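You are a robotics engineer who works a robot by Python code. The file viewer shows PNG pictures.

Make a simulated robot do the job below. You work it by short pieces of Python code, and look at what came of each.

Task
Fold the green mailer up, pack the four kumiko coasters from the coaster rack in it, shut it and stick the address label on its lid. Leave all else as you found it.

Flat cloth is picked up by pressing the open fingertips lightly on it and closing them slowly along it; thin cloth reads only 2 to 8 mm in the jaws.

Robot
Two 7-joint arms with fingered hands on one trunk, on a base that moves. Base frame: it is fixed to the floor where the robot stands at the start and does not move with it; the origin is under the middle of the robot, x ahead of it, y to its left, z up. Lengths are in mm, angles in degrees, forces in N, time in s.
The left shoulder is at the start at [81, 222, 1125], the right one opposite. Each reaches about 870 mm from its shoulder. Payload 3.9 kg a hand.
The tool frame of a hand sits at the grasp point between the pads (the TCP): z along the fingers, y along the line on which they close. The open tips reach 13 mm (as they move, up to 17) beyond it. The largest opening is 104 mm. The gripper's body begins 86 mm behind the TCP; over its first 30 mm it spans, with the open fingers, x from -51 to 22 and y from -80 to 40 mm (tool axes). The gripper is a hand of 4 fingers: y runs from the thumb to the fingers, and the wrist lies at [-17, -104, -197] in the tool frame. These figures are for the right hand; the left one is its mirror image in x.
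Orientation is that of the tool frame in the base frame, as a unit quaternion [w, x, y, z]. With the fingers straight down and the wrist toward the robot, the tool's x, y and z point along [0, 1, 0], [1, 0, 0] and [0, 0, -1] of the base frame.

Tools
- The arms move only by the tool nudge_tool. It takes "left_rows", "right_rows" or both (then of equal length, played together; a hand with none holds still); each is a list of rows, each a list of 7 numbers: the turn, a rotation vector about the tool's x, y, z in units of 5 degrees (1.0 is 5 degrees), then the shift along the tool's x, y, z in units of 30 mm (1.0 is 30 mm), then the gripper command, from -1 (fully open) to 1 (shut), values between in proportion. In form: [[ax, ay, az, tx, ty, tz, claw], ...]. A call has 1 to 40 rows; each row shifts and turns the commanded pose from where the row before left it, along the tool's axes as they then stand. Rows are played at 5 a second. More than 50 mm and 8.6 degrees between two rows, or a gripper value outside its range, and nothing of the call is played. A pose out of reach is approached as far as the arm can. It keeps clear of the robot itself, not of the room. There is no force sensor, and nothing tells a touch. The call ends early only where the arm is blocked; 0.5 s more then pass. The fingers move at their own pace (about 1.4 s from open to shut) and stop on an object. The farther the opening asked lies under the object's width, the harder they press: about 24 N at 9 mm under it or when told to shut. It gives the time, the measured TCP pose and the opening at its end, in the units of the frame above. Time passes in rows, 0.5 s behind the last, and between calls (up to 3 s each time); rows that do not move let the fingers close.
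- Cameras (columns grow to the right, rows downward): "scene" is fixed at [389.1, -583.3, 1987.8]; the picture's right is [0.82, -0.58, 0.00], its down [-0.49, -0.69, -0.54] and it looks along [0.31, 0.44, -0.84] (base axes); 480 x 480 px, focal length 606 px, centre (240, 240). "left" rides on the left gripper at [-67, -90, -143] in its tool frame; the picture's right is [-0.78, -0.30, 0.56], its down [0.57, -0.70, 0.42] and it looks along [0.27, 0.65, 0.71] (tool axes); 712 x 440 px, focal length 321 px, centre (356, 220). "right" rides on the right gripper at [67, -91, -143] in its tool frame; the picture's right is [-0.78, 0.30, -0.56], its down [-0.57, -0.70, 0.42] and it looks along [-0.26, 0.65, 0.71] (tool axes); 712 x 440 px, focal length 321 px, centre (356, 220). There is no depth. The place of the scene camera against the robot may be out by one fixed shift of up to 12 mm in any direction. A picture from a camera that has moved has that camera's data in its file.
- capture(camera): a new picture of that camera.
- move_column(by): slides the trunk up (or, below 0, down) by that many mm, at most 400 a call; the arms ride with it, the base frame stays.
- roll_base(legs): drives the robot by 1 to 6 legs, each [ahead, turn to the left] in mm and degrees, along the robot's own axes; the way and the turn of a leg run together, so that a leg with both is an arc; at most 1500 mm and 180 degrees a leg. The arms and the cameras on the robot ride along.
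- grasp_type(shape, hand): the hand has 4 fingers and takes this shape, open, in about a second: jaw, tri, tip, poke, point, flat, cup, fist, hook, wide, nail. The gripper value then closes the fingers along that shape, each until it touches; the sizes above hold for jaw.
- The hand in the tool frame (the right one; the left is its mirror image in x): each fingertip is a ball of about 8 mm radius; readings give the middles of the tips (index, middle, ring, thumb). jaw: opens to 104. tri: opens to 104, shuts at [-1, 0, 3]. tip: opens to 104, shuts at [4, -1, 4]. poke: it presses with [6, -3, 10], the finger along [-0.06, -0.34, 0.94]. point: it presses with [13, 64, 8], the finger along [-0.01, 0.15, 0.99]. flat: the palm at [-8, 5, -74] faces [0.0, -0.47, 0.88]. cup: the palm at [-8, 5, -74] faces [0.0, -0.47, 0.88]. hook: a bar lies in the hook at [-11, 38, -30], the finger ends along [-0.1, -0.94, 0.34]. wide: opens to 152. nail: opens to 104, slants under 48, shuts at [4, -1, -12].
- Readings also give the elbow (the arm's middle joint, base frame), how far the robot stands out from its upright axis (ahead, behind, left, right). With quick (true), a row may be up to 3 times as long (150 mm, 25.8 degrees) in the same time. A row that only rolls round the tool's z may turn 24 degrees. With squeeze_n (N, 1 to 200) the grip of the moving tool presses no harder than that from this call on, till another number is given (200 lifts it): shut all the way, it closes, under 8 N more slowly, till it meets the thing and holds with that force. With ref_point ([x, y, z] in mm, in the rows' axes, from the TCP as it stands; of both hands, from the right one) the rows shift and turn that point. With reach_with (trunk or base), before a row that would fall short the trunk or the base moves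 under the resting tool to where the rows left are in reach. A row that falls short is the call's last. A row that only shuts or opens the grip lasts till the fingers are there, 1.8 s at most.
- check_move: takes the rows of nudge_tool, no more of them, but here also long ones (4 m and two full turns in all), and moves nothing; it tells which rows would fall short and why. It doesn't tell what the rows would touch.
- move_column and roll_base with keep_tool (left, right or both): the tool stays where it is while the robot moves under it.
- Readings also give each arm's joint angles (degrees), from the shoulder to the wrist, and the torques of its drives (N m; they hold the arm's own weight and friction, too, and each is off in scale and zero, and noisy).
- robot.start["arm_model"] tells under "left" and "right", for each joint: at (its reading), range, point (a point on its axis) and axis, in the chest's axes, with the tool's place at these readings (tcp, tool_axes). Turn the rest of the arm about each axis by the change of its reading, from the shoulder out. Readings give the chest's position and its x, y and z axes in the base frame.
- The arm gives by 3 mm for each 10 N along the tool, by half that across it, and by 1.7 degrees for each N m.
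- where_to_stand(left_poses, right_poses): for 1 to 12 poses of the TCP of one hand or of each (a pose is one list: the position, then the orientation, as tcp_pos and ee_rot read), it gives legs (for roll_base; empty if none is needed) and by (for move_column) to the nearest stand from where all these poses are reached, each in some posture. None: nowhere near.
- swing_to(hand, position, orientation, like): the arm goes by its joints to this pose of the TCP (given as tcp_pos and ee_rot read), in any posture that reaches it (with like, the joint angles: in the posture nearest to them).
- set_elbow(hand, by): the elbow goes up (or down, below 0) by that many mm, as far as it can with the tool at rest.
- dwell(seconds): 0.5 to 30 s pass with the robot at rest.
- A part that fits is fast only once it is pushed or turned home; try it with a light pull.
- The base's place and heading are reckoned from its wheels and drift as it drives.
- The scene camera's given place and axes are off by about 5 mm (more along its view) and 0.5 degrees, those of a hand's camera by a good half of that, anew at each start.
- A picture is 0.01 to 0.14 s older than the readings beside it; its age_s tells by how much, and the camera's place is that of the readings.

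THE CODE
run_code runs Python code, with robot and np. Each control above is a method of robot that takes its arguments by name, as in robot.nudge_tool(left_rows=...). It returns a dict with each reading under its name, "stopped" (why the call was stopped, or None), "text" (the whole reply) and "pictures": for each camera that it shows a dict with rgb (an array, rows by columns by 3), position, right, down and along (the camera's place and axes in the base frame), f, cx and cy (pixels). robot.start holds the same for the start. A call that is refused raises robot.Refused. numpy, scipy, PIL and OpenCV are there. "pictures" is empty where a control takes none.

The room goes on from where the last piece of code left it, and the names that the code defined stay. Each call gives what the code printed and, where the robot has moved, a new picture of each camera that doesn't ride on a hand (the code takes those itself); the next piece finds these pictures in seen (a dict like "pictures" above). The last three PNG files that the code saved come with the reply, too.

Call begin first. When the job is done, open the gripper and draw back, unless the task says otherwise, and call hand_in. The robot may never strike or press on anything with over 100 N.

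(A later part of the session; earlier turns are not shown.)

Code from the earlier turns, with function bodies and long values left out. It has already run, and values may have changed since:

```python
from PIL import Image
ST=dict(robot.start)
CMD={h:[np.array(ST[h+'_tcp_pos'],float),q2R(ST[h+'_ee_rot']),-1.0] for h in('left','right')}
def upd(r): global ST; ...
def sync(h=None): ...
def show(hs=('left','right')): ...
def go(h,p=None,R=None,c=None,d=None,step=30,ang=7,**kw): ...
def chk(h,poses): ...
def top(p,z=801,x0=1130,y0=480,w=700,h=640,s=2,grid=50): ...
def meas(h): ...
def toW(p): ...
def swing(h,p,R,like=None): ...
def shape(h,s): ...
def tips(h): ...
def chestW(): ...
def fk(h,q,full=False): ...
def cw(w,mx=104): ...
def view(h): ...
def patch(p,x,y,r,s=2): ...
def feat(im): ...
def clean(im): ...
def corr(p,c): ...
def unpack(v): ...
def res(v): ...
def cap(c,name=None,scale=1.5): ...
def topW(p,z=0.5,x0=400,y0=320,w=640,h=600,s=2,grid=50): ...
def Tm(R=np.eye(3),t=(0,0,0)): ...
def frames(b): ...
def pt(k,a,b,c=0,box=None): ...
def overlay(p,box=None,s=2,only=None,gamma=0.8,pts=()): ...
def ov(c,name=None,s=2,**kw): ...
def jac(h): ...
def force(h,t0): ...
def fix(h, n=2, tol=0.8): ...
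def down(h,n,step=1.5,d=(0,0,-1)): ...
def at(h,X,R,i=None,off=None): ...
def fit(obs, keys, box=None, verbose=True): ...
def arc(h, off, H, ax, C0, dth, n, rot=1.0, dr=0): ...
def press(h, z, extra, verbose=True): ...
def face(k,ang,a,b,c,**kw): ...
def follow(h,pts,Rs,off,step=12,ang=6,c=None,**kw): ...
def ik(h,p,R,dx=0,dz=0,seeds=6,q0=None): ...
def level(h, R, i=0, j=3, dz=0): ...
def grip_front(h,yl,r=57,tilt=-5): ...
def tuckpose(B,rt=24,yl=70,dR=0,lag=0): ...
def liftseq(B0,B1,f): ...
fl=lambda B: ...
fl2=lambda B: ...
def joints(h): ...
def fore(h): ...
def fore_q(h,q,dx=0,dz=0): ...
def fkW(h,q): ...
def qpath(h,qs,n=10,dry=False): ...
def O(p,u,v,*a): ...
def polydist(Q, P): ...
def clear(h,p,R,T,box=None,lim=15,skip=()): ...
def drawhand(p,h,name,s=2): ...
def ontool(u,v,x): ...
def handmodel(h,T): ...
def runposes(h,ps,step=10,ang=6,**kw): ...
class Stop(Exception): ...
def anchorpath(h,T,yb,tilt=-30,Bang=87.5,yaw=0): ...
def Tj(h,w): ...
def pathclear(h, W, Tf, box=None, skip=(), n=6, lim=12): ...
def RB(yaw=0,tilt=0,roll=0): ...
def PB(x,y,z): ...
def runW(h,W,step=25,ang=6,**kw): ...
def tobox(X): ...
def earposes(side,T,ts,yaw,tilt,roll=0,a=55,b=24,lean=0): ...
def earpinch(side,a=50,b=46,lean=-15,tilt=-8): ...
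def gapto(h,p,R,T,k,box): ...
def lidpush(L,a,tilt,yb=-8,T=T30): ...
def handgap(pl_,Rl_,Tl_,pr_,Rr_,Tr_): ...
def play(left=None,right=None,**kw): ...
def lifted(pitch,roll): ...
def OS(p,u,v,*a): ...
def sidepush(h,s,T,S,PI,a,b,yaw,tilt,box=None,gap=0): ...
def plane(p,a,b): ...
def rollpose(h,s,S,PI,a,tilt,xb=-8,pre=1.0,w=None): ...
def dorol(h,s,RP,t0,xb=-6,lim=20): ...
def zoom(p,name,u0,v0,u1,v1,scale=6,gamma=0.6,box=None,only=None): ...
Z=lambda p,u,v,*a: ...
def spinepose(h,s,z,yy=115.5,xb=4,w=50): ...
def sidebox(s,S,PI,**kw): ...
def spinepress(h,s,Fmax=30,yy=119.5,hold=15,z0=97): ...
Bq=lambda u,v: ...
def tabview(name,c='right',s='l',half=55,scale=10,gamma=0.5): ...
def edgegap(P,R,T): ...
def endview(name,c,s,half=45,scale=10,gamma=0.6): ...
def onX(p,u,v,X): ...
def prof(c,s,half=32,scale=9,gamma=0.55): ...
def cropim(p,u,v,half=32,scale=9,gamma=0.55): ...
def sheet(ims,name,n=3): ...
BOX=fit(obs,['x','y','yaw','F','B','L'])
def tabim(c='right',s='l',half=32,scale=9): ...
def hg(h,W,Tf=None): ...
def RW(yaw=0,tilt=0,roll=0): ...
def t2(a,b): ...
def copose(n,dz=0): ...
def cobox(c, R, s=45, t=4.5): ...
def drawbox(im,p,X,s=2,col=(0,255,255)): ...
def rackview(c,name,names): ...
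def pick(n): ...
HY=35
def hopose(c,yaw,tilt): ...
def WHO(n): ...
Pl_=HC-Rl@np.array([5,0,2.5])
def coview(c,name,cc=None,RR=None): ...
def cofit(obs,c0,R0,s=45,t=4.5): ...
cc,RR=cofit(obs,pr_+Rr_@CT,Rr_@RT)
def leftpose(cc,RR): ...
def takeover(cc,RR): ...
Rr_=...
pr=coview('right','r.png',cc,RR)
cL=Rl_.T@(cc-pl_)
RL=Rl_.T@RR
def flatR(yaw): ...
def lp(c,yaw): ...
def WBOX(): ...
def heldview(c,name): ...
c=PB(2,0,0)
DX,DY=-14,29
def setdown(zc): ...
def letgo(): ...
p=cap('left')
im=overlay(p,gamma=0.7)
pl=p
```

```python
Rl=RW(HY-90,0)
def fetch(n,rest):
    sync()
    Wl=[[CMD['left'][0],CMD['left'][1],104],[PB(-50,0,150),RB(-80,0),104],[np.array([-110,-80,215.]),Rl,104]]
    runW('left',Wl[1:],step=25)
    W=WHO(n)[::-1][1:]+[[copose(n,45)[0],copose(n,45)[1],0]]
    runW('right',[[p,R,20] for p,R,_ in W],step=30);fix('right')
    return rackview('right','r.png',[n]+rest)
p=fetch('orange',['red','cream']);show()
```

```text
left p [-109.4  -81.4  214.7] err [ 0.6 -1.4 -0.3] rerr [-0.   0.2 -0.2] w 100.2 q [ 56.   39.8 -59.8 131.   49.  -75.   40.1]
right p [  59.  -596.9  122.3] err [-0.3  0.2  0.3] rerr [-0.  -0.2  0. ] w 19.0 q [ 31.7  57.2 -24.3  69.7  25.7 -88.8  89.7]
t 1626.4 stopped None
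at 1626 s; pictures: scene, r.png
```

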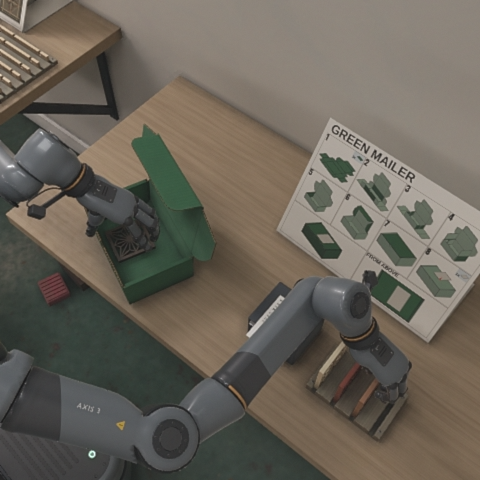

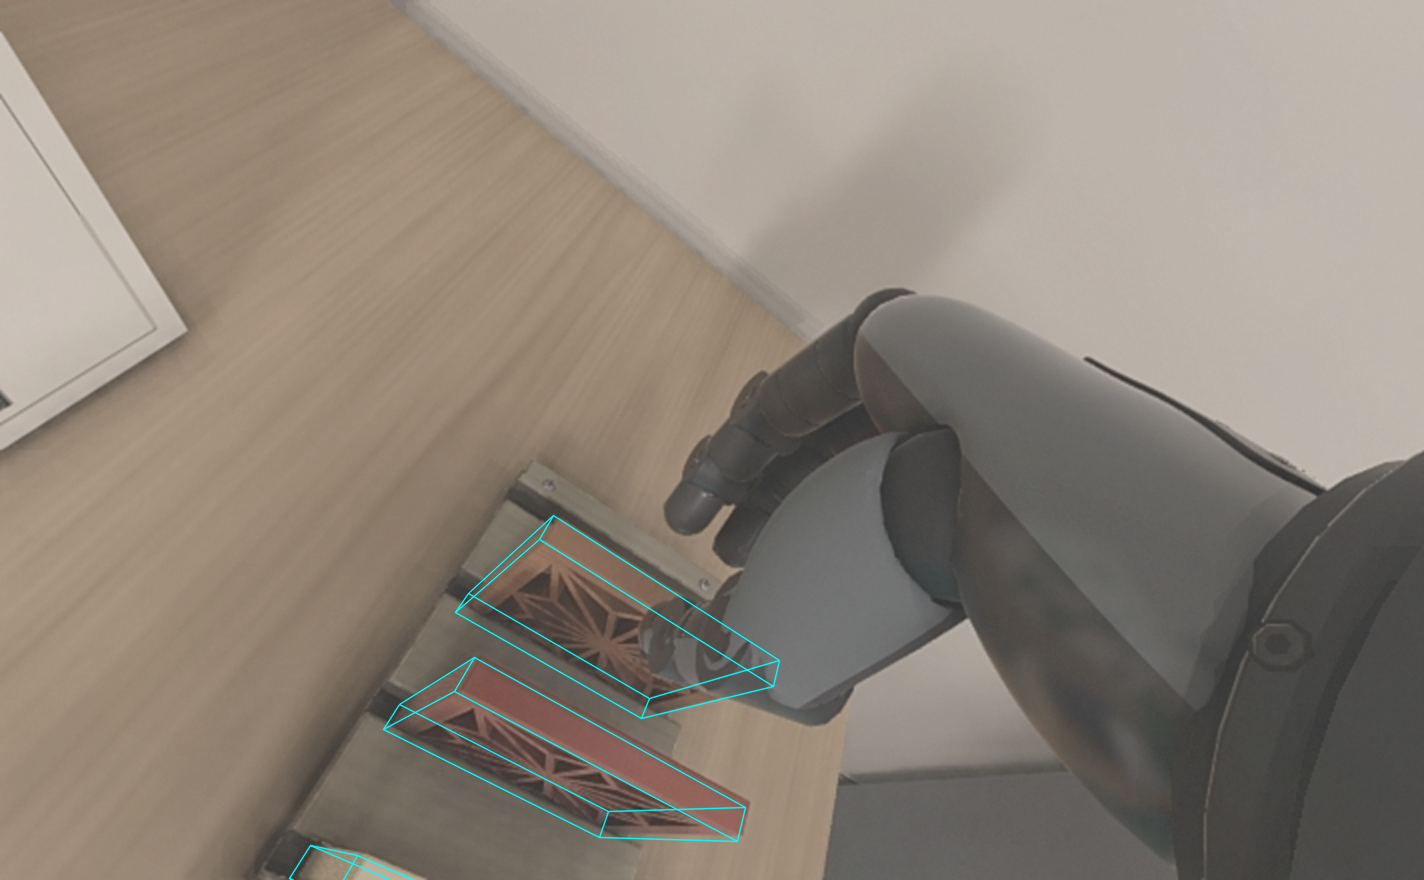

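```python
CTf=np.array([-5.4,-3.3,25.1]);RTf=Rr_.T@RR   # as fitted for the first one
def bring(n):
    global pl,pr,cc,RR
    pick(n);W=WHO(n)
    runposes('right',W[:1],step=15);runposes('right',W[1:],step=22,ang=6);fix('right');print(ST['right_gripper_width'],np.round(ST['right_joint angles']))
    sync('left');Wl=[[CMD['left'][0],CMD['left'][1],104],[Pl_+[0,0,60],Rl,104]];g=hg('left',Wl);print(g)
    if min(g)>20: runW('left',Wl[1:],step=30);fix('left')
    a,b=meas('right');cc=a+b@CTf;RR=b@RTf
    pl=coview('left','l.png',cc,RR);pr=coview('right','r.png',cc,RR)
bring('orange')
```

```text
err [-0.1  0.9 -0.5]
w 1.2 [[7.4, 7.0, 4.9], [-10.7, 8.0, 3.7], [-29.7, 6.3, 1.5], [0.2, -13.2, 2.8]]
[ 0.  -0.4 -1.1] 1.0
[-1.6  0.9 -0.6] 1.3
1.2 [-25.  14.   2.  95. -20.  69.  44.]
[42]
at 1646 s; pictures: scene, l.png, r.png
```

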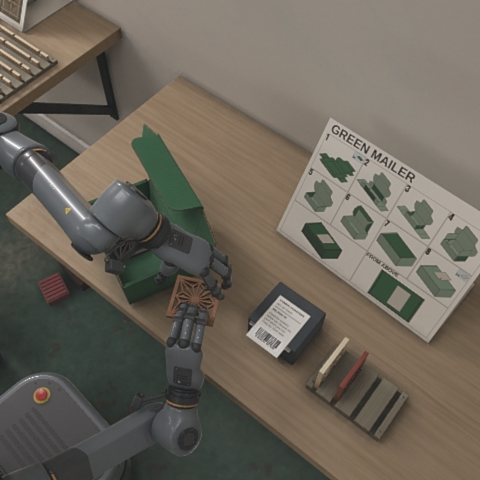

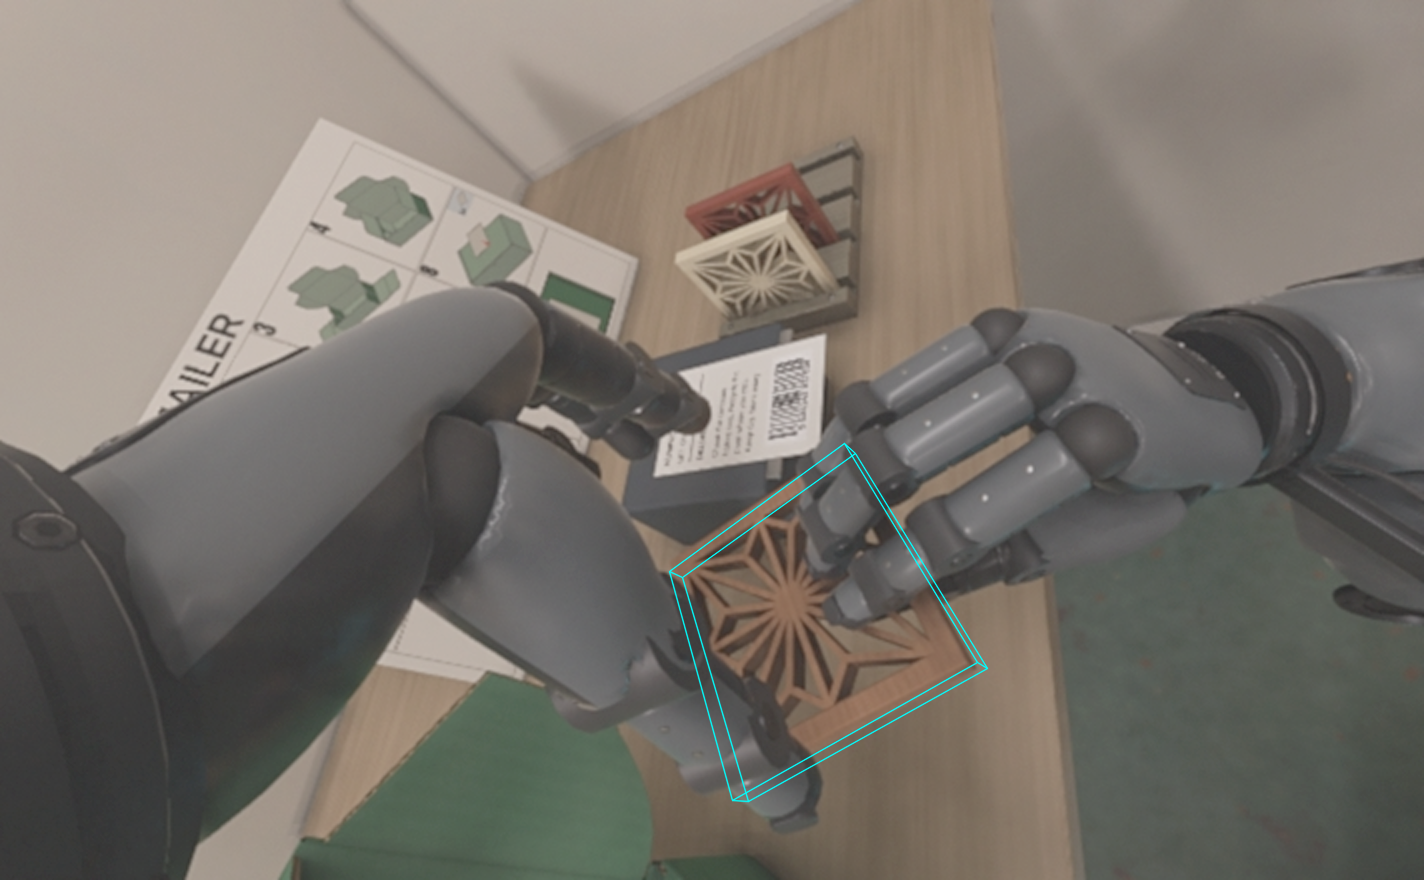

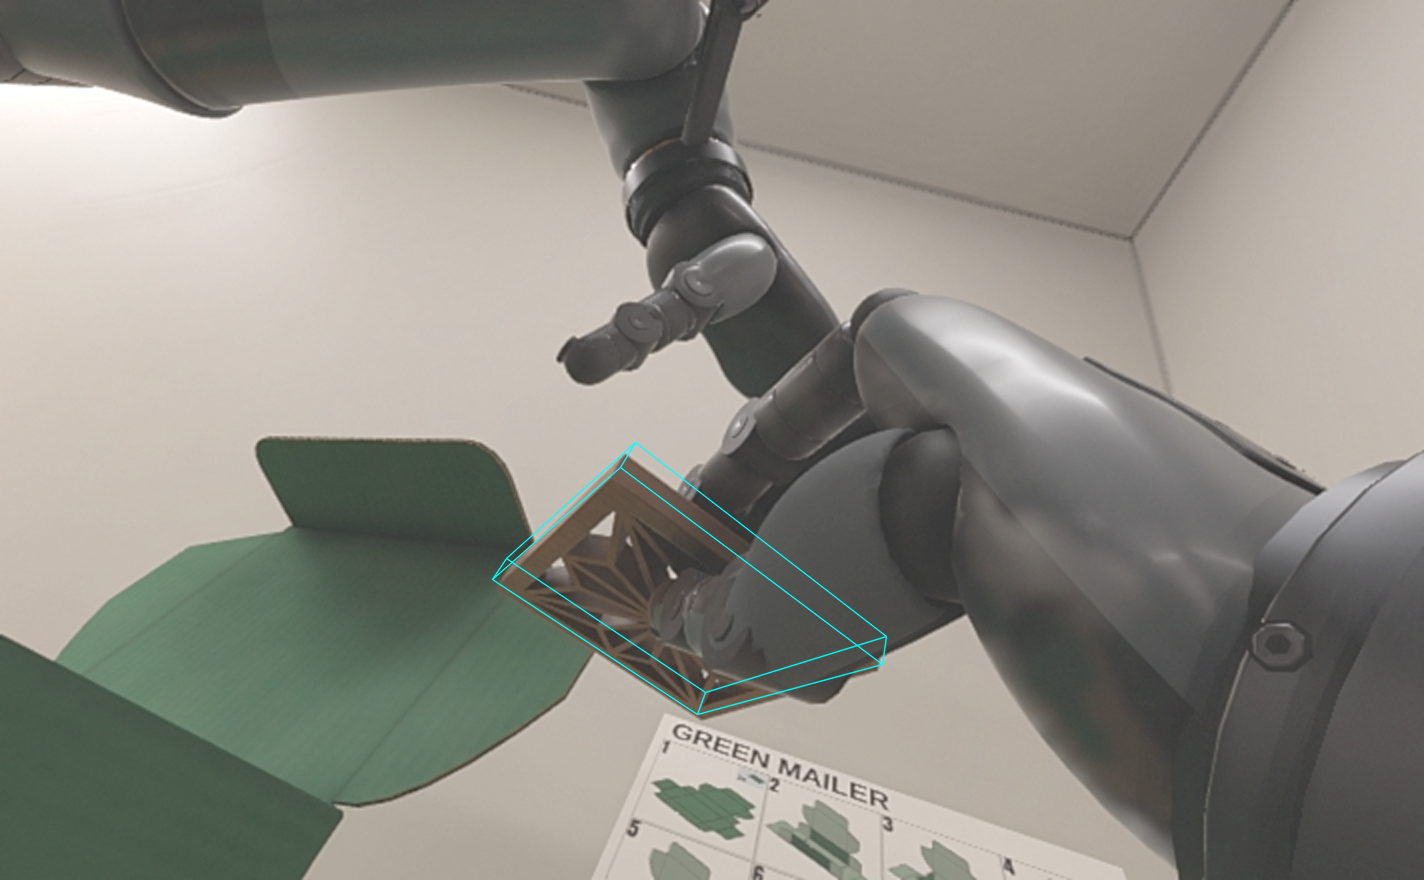

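```python
CL=np.array([2,0,3.5])
def hand(obs):
    global cc,RR,cL,RL
    cc,RR=cofit(obs,cc,RR);P,R=leftpose(cc,RR)
    go('left',p=P+[0,0,22],R=R,step=12);fix('left');go('left',d=[0,0,-22],step=6)
    e=P-meas('left')[0]
    if np.abs(e).max()>1.2: go('left',d=e)
    print(P-meas('left')[0],((tips('left')-cc)@RR).round(1).tolist())
    if takeover(cc,RR):
        go('right',c=cw(22));upd(robot.dwell(seconds=0.5))
        go('right',d=-CMD['right'][1][:,2]*45,step=8);print(ST['left_gripper_width'],((tips('left')-cc)@RR).round(1).tolist())
        a,b=meas('left');cL=b.T@(cc-a);RL=b.T@RR;return True
ok=hand([(pr,624,455,1,-1,-1),(pr,491,582,1,1,1),(pr,701,718,-1,1,1),(pr,878,669,-1,-1,1),(pl,977,662,1,-1,1)])
pl=heldview('left','l.png');pr=coview('right','r.png',cc,RR)
```

```text
shift [ 2.9  0.4 -0.5] rot [-0.4 -1.3 -0.2] res [ 3.4  0.1  0.9  1.9 -1.4 -1.4  0.5  0.5  0.5  4. ]
[ 0.8 -0.1  0.6] [[-53.8, -14.7, 0.9], [-59.3, 8.3, 1.1], [-60.1, 32.7, 0.5], [60.2, -2.0, -2.0]]
left w 89.8 [[-50.6, -14.8, 2.6], [-51.4, 8.3, 2.3], [-51.1, 32.0, 0.1], [50.0, -2.4, 0.9]]
88.3 [[-50.7, -15.0, 2.5], [-51.4, 8.0, 2.2], [-51.1, 31.8, -0.0], [50.2, -3.1, 0.0]]
at 1655 s; pictures: scene, l.png, r.png
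```

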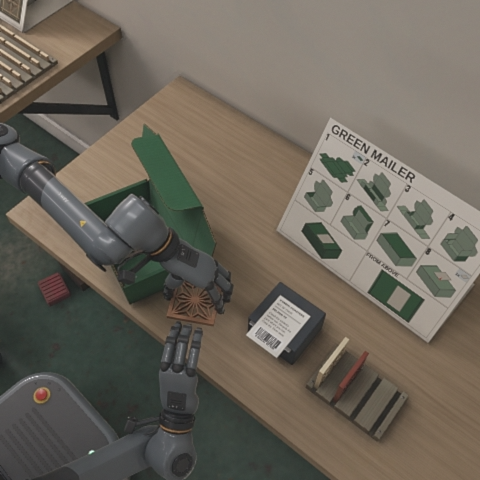

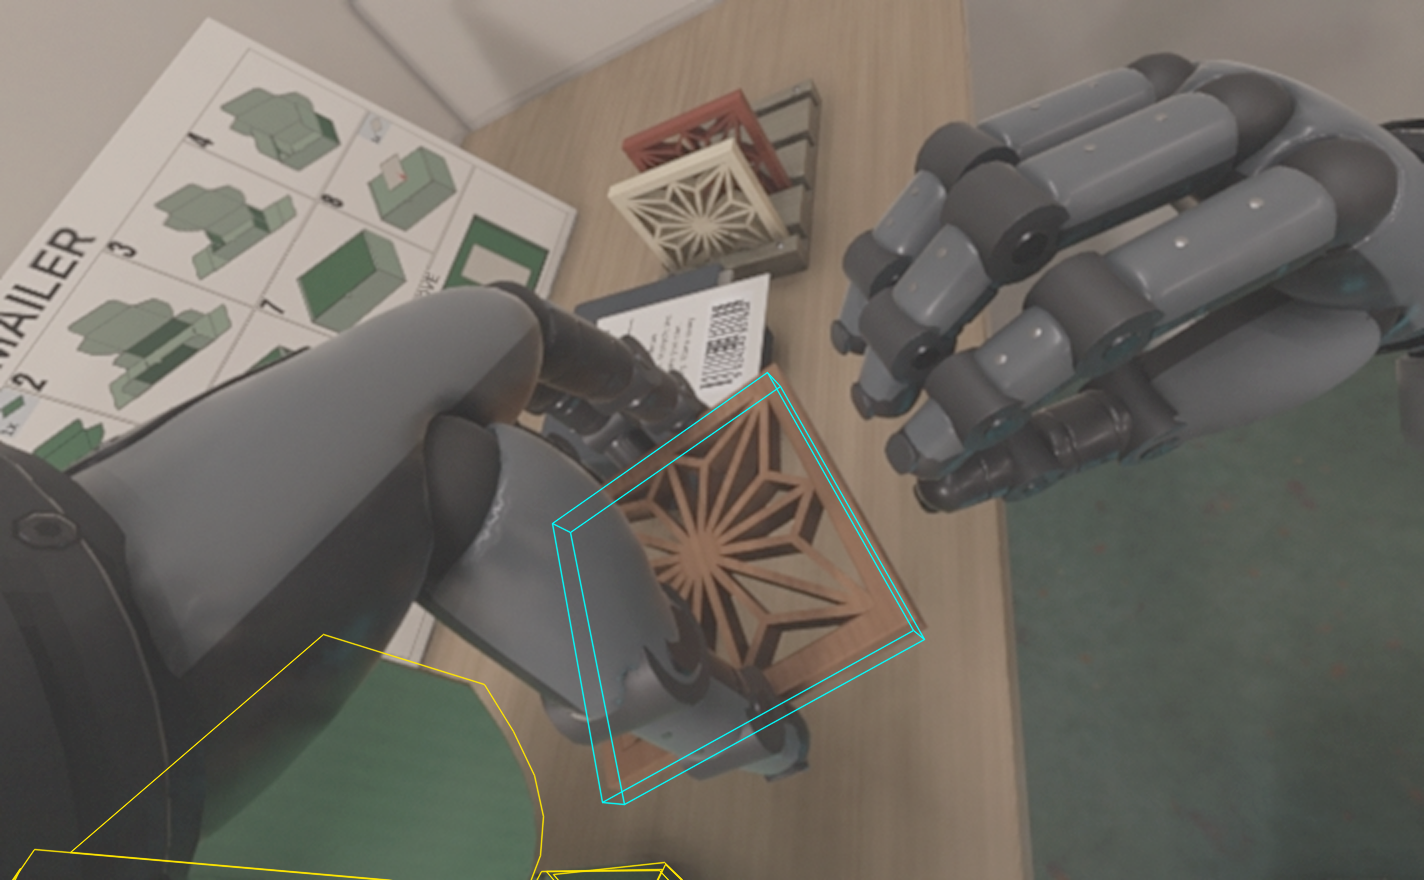

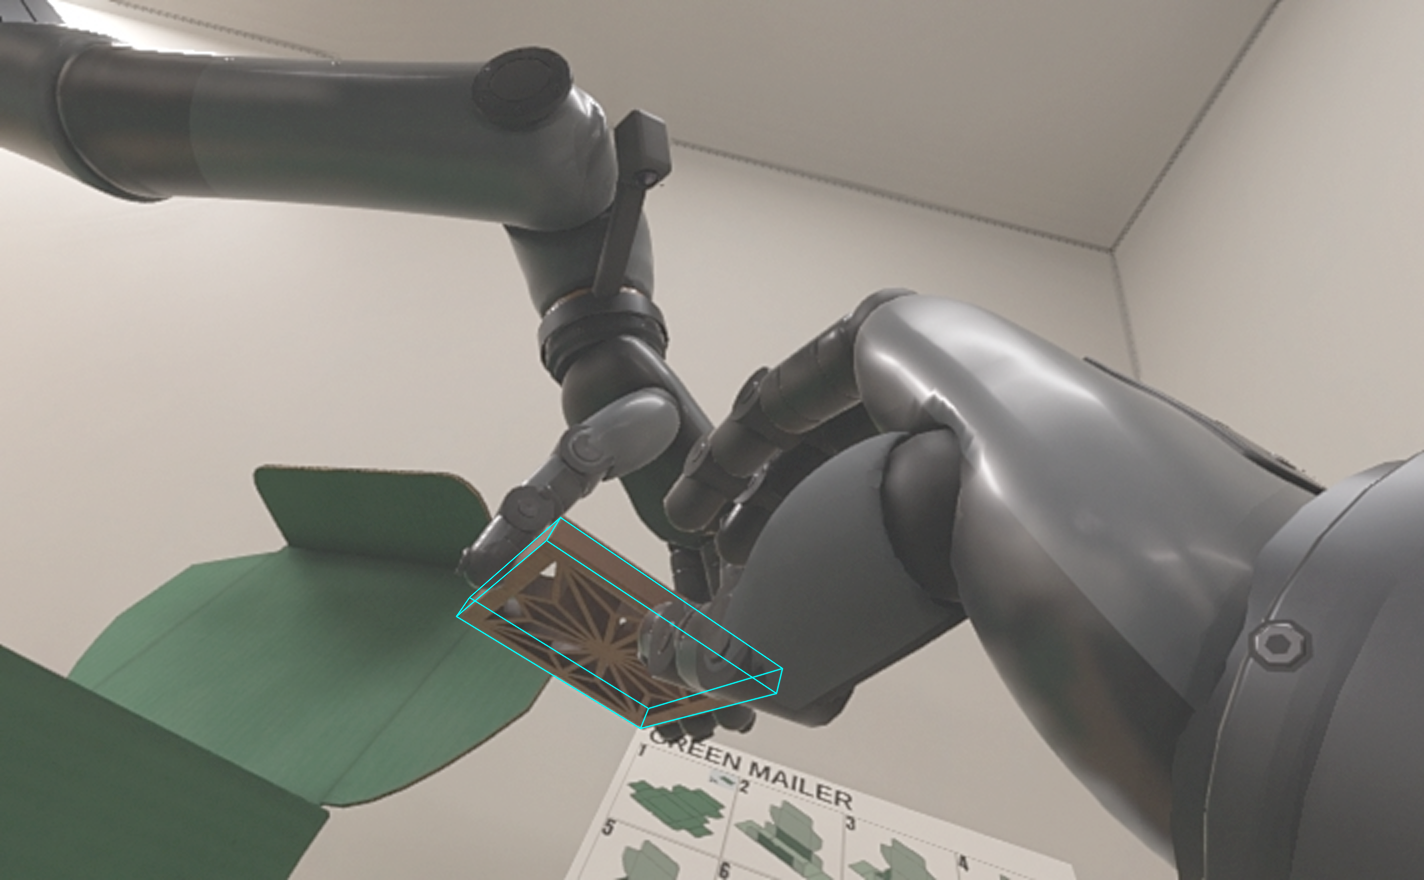

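```python
def WBOX(): return [lp([-100,-200,150],15),lp(PB(-45,-60,135),BOX['yaw']+10),lp(PB(-25,25,112),BOX['yaw'])]
def place(zc):
    global pl
    sync('left');runposes('left',WBOX(),step=18);setdown(zc);heldview('left','l0.png');letgo()
    p=cap('left');im=overlay(p,gamma=0.7);drawbox(im,p,cobox(PB(DX,DY,zc),flatR(BOX['yaw'])));Image.fromarray(im).save('l.png');pl=p
cL=cL+np.array([-0.5,1.5,0])
if ok: place(14.6)
```

```text
at [-13.7  29.6  32.5] 89.7
[-13.7  30.4  31.8] [ 1.2 -0.6  0.3] 1.8 [29.5 29.7 31.9 30.6]
[-14.8  30.9  30.9] [ 2.2 -1.8 -1.3] 3.4 [28.6 28.8 31.  30.1]
[-15.3  29.9  26.7] [ 1.1 -0.9  0.5] 1.7 [24.4 24.6 26.8 25.9]
[-13.2  30.3  24.3] [0.5 0.4 1. ] 1.8 [22.  22.2 24.4 23.2]
[-13.7  30.8  22.6] [ 1.5 -0.6 -0.1] 2.6 [20.3 20.5 22.7 21.1]
[-13.2  29.6  19.1] [0.4 0.4 0.8] 1.6 [16.8 17.  19.2 17.6]
[-13.3  30.9  17. ] [ 2.1 -2.  -0.1] 2.0 [16.2 15.  17.3 15.7]
[-13.2  28.6  15.7] [0.9 0.9 6.7] 3.2 [14.5 13.9 16.1 14.2]
at 1679 s; pictures: scene, l0.png, l.png
```

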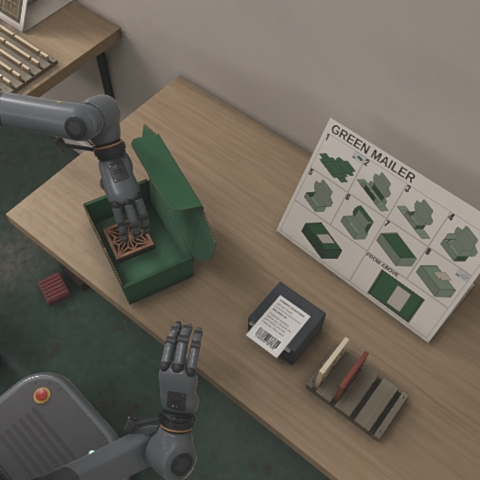

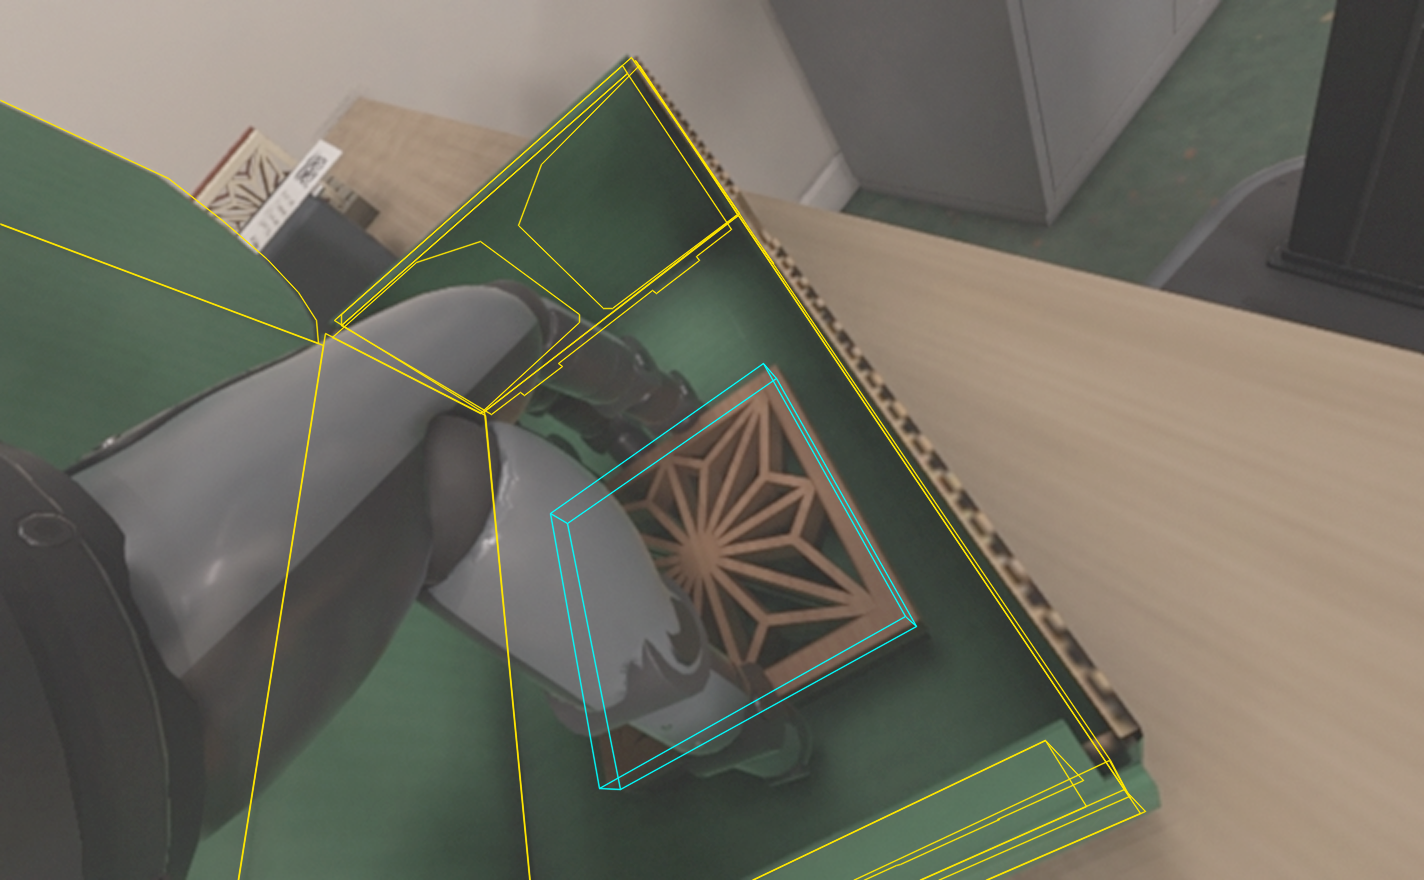

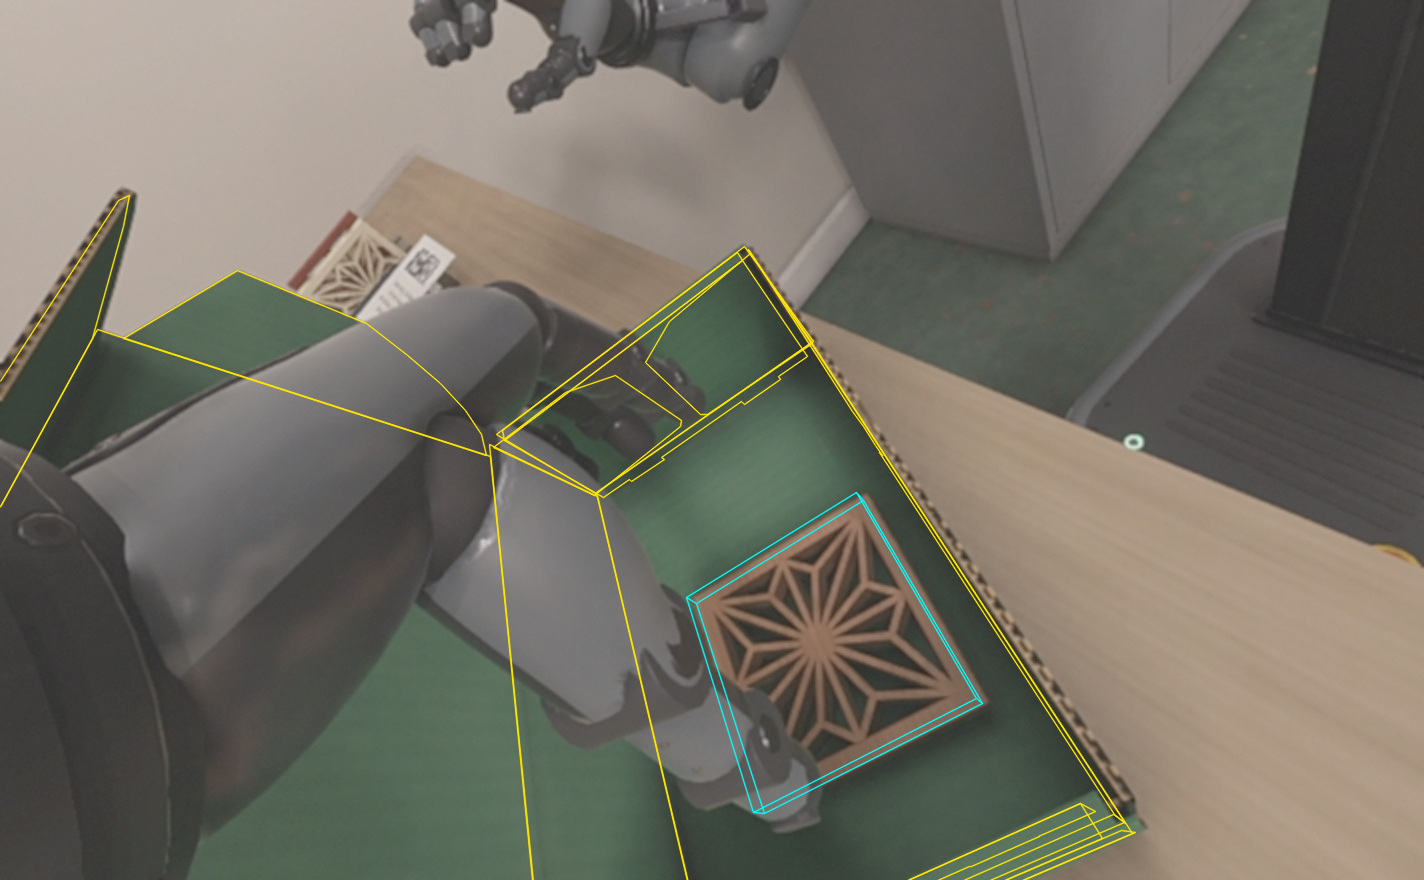

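```python
a,b=meas('right');p=fetch('red',['cream']);Image.open('r.png').save('r0.png')
bring('red')
```

```text
err [ 0.2 -1.2  0.2]
w 4.0 [[8.0, 8.8, 3.6], [-11.6, 10.1, 3.0], [-30.0, 8.8, 0.5], [-0.5, -11.0, 2.7]]
[ 0.7  0.1 -2.5] 4.0
[ 0.4  0.5 -1.9] 4.2
1.6 [-25.  12.   3.  95. -22.  70.  45.]
[40]
at 1712 s; pictures: scene, r0.png, l.png, r.png
```

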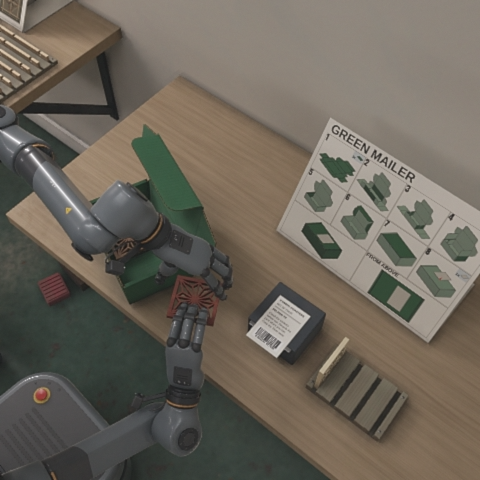

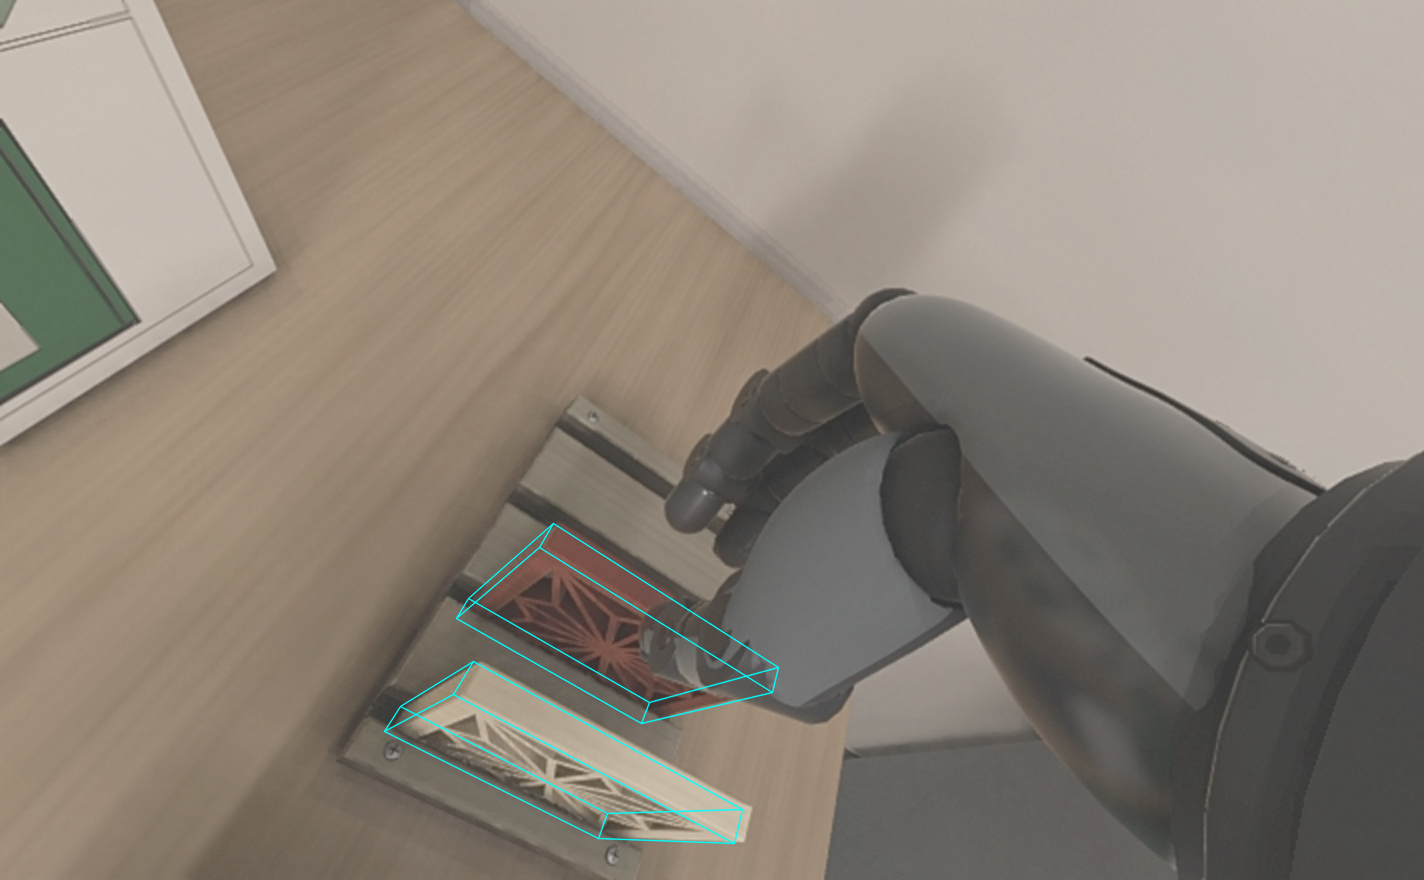

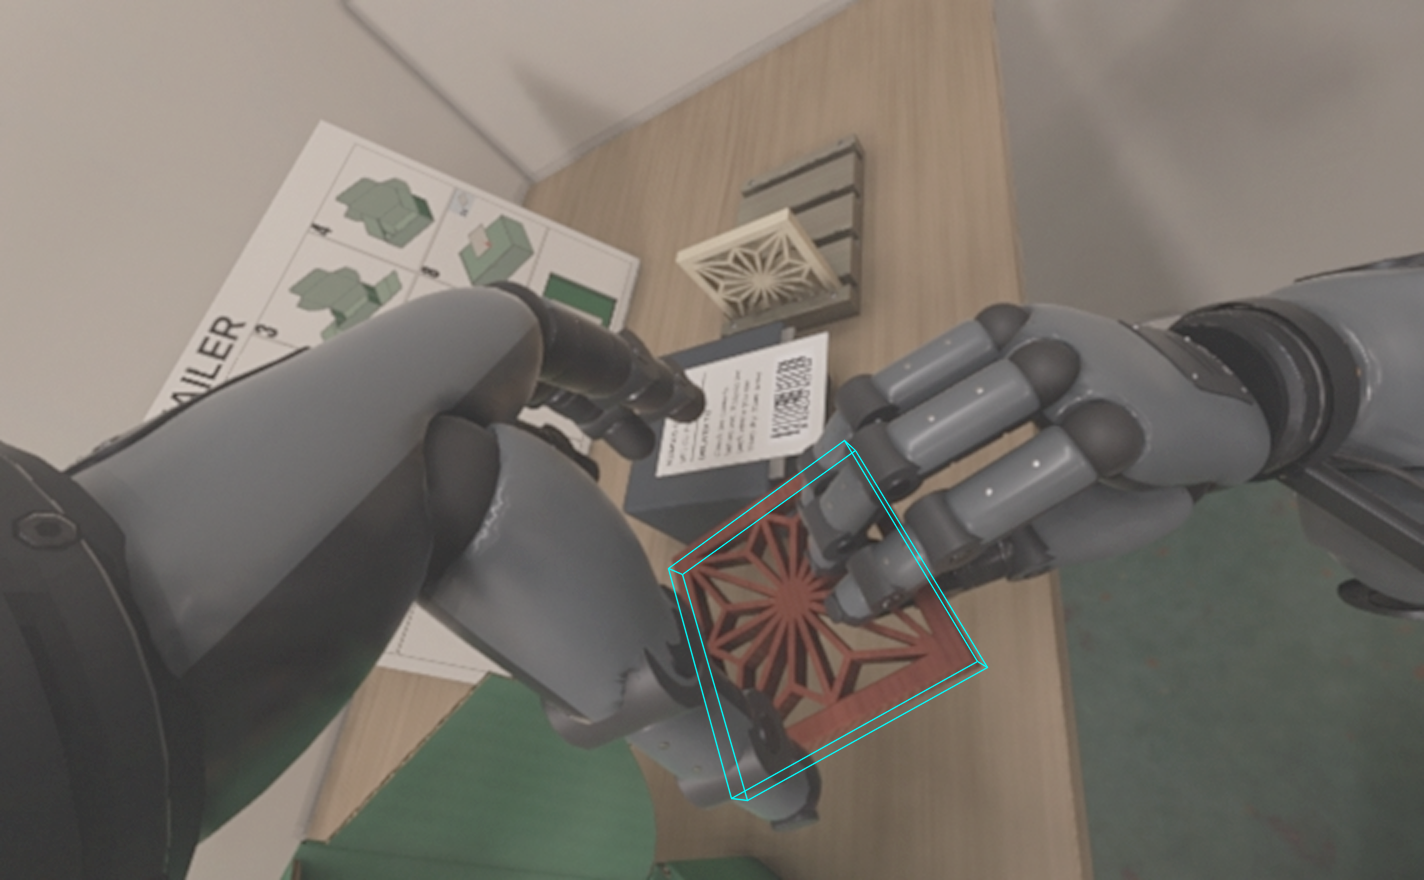

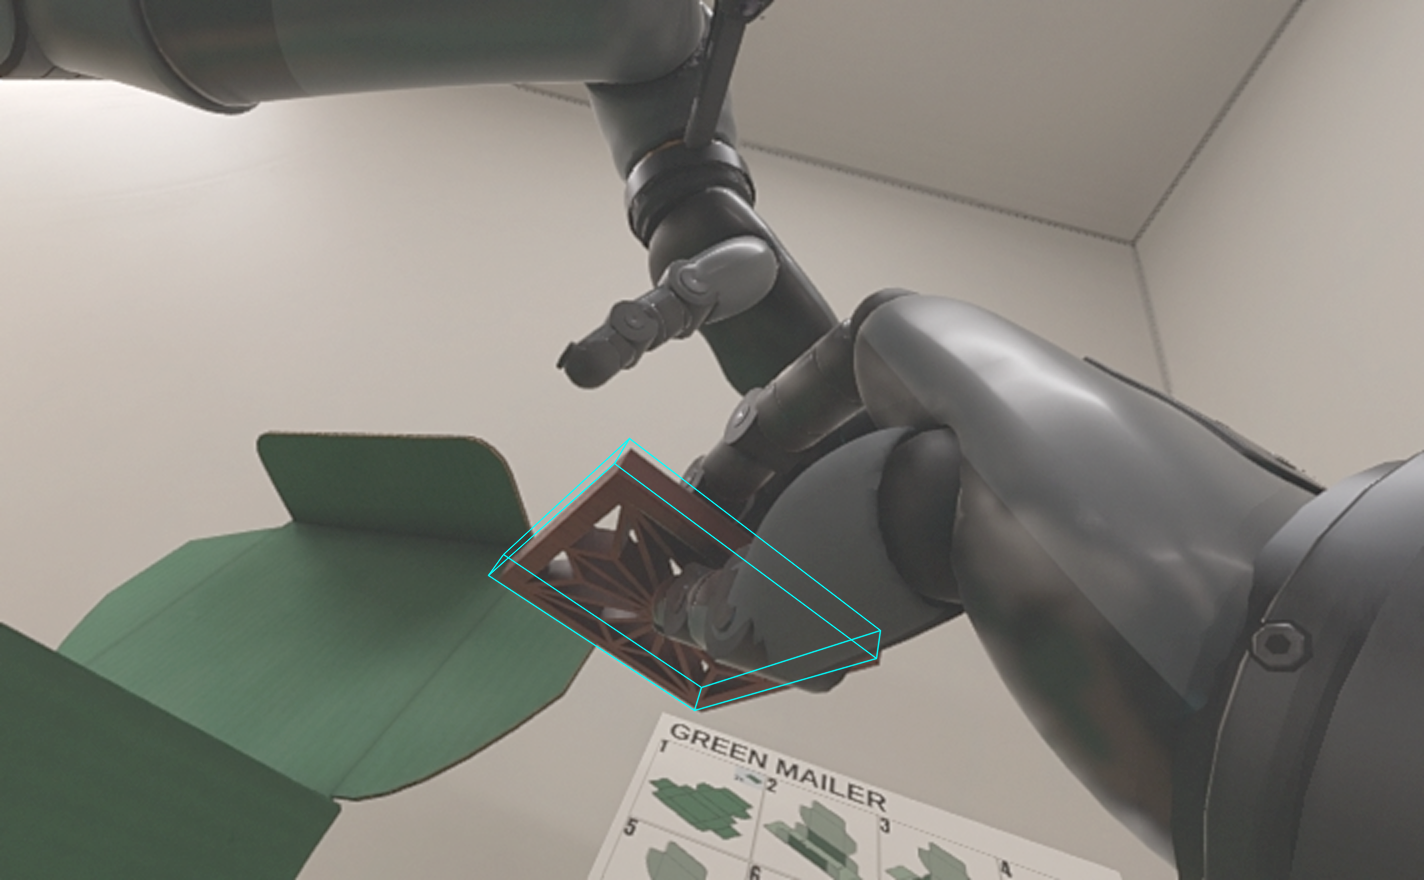

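```python
ok=hand([(pr,631,449,1,-1,-1),(pr,492,577,1,1,1),(pr,699,713,-1,1,1),(pr,879,663,-1,-1,1),(pl,980,662,1,-1,1)])
if ok and 84<ST['left_gripper_width']<96:
    cL=cL+np.array([-0.5,1.0,0]);place(23.6)
```

```text
shift [ 2.2 -1.1 -0. ] rot [ 0.  -0.9 -0. ] res [ 0.7 -0.7  0.7  1.4 -0.6 -1.  -0.2  0.6  0.2  0.7]
[ 0.1  0.3 -1.3] [[-59.5, -13.9, -1.7], [-60.8, 8.4, -0.9], [-60.3, 33.9, -2.0], [59.6, -2.0, -3.9]]
left w 83.3 [[-50.5, -12.7, -1.3], [-52.0, 9.1, -1.1], [-51.2, 30.6, -2.9], [50.5, -2.8, -1.5]]
at 1720 s; pictures: scene
```

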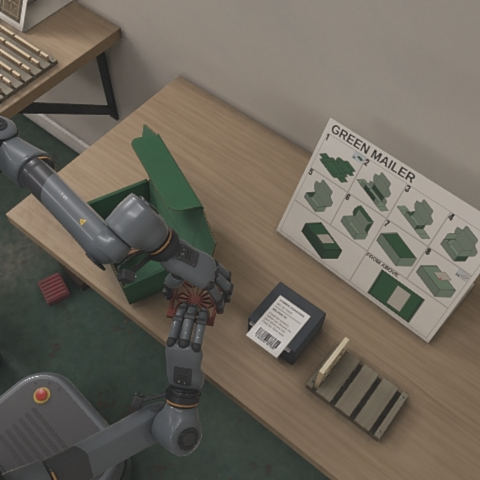

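```python
go('left',c=cw(102));upd(robot.dwell(seconds=0.5));go('left',d=[0,0,-3.5],step=3)
takeover(cc,RR);T_=(tips('left')-cc)@RR;print(T_[3,0]-T_[:3,0])
pl=coview('left','l.png',cc,RR);pr=coview('right','r.png',cc,RR)
```

```text
left w 82.5 [[-49.5, -12.0, 3.0], [-51.2, 9.3, 3.5], [-50.8, 32.8, 0.6], [51.0, 0.4, 1.1]]
[100.5 102.2 101.8]
at 1728 s; pictures: scene, l.png, r.png
```

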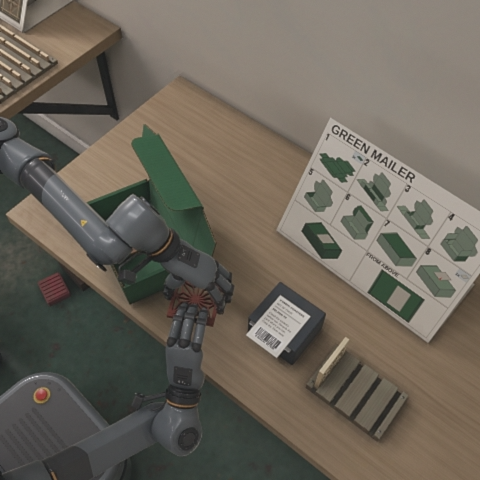

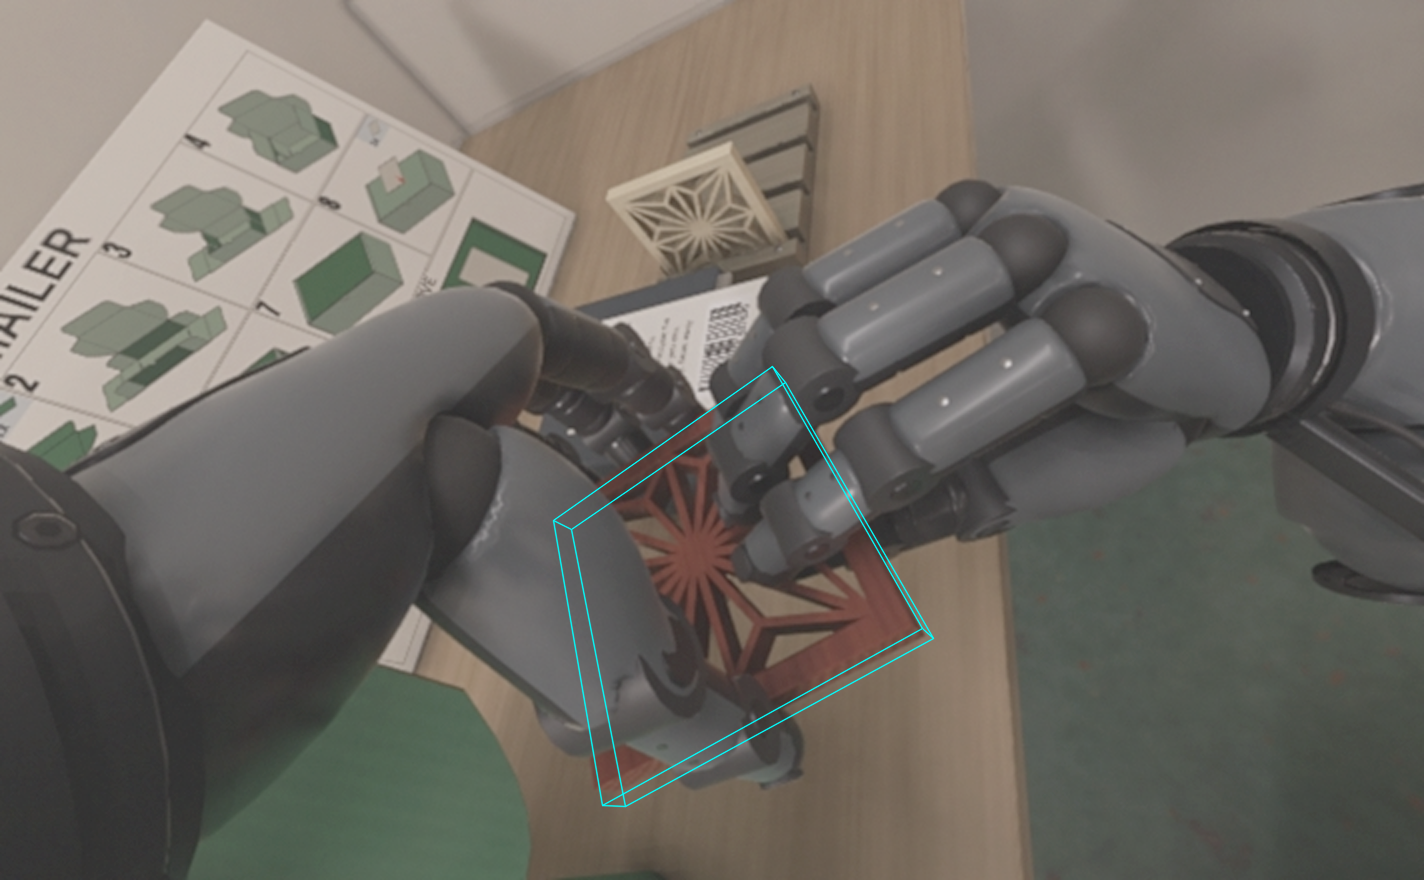

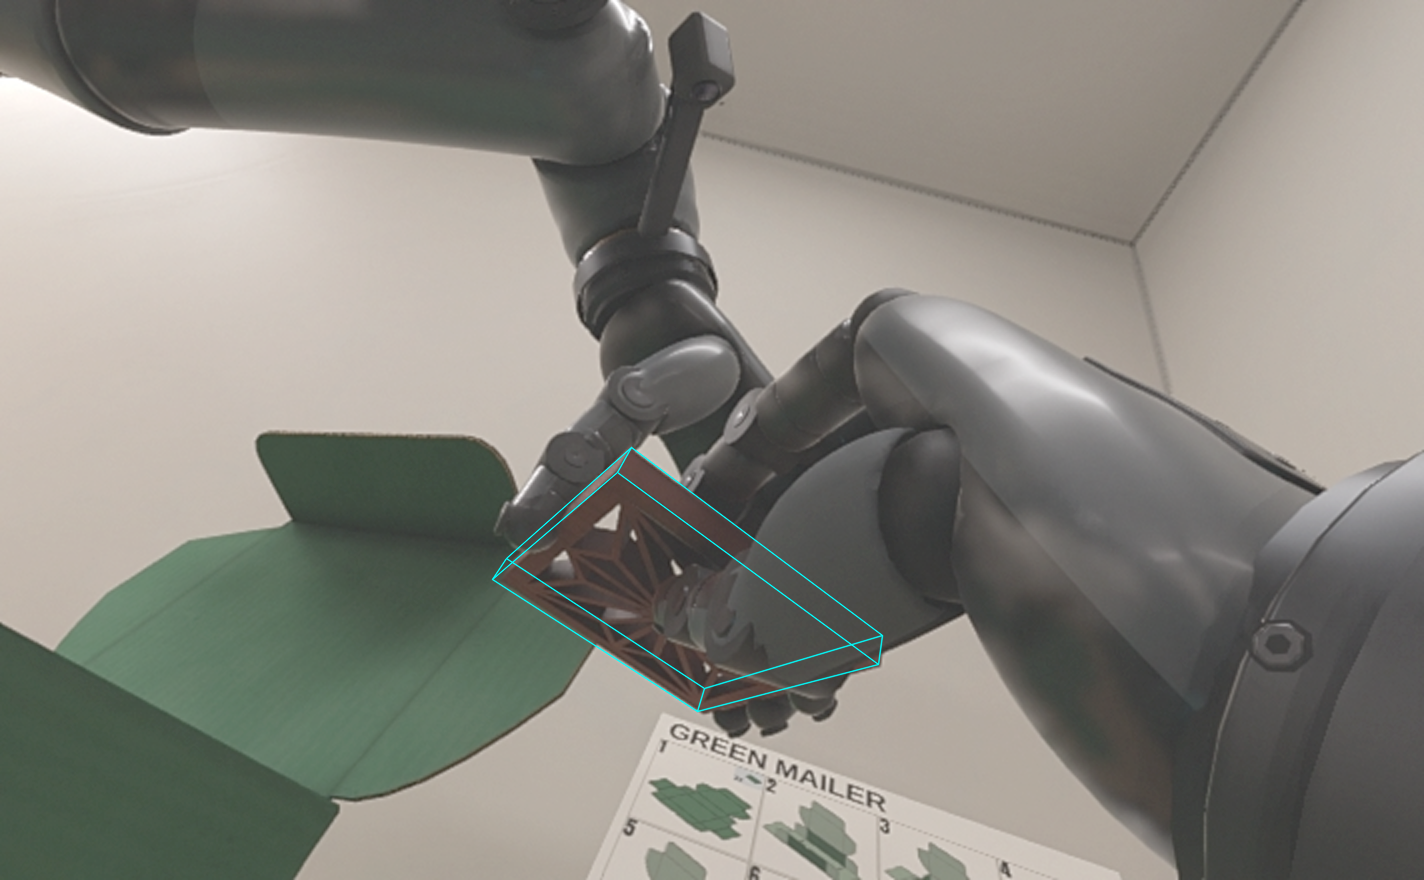

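```python
def free():
    global cL,RL
    go('right',c=cw(22));upd(robot.dwell(seconds=0.5))
    go('right',d=-CMD['right'][1][:,2]*45,step=8);T_=(tips('left')-cc)@RR;print(ST['left_gripper_width'],T_.round(1).tolist())
    a,b=meas('left');cL=b.T@(cc-a);RL=b.T@RR;return np.all(T_[3,0]-T_[:3,0]>97)
if free():
    cL=cL+np.array([-0.5,1.0,0]);place(23.6)
```

```text
82.5 [[-50.5, -11.8, 1.5], [-51.4, 9.4, 3.2], [-51.0, 32.9, 0.3], [51.4, -1.7, 1.3]]
at [-14.4  29.7  42.2] 83.3
[-13.4  29.5  39.3] [-0.7  1.2  0. ] -0.4 [37.7 36.  40.1 39.3]
[-14.6  28.3  38.1] [-0.   0.5  0.4] 0.9 [36.5 34.8 38.9 38.1]
[-14.2  27.5  35.4] [-0.2  0.8 -0.1] 0.7 [33.8 32.1 36.2 35.4]
[-13.8  28.9  31.9] [ 0.3  0.3 -0.6] -0.3 [30.3 28.6 32.7 31.9]
[-14.5  29.8  28.9] [-0.6  1.   0.9] -0.8 [27.3 25.6 29.7 28.1]
[-14.7  29.4  27.9] [0.3 0.4 0.8] 0.7 [26.3 24.6 26.4 25.8]
[-13.7  29.5  25.1] [-0.2  1.3  2.5] 0.4 [23.5 21.8 23.6 23. ]
[-13.9  28.2  23.8] [-0.5  2.   6.2] 1.5 [22.4 20.7 22.5 21.3]
at 1756 s; pictures: scene, l0.png, l.png
```

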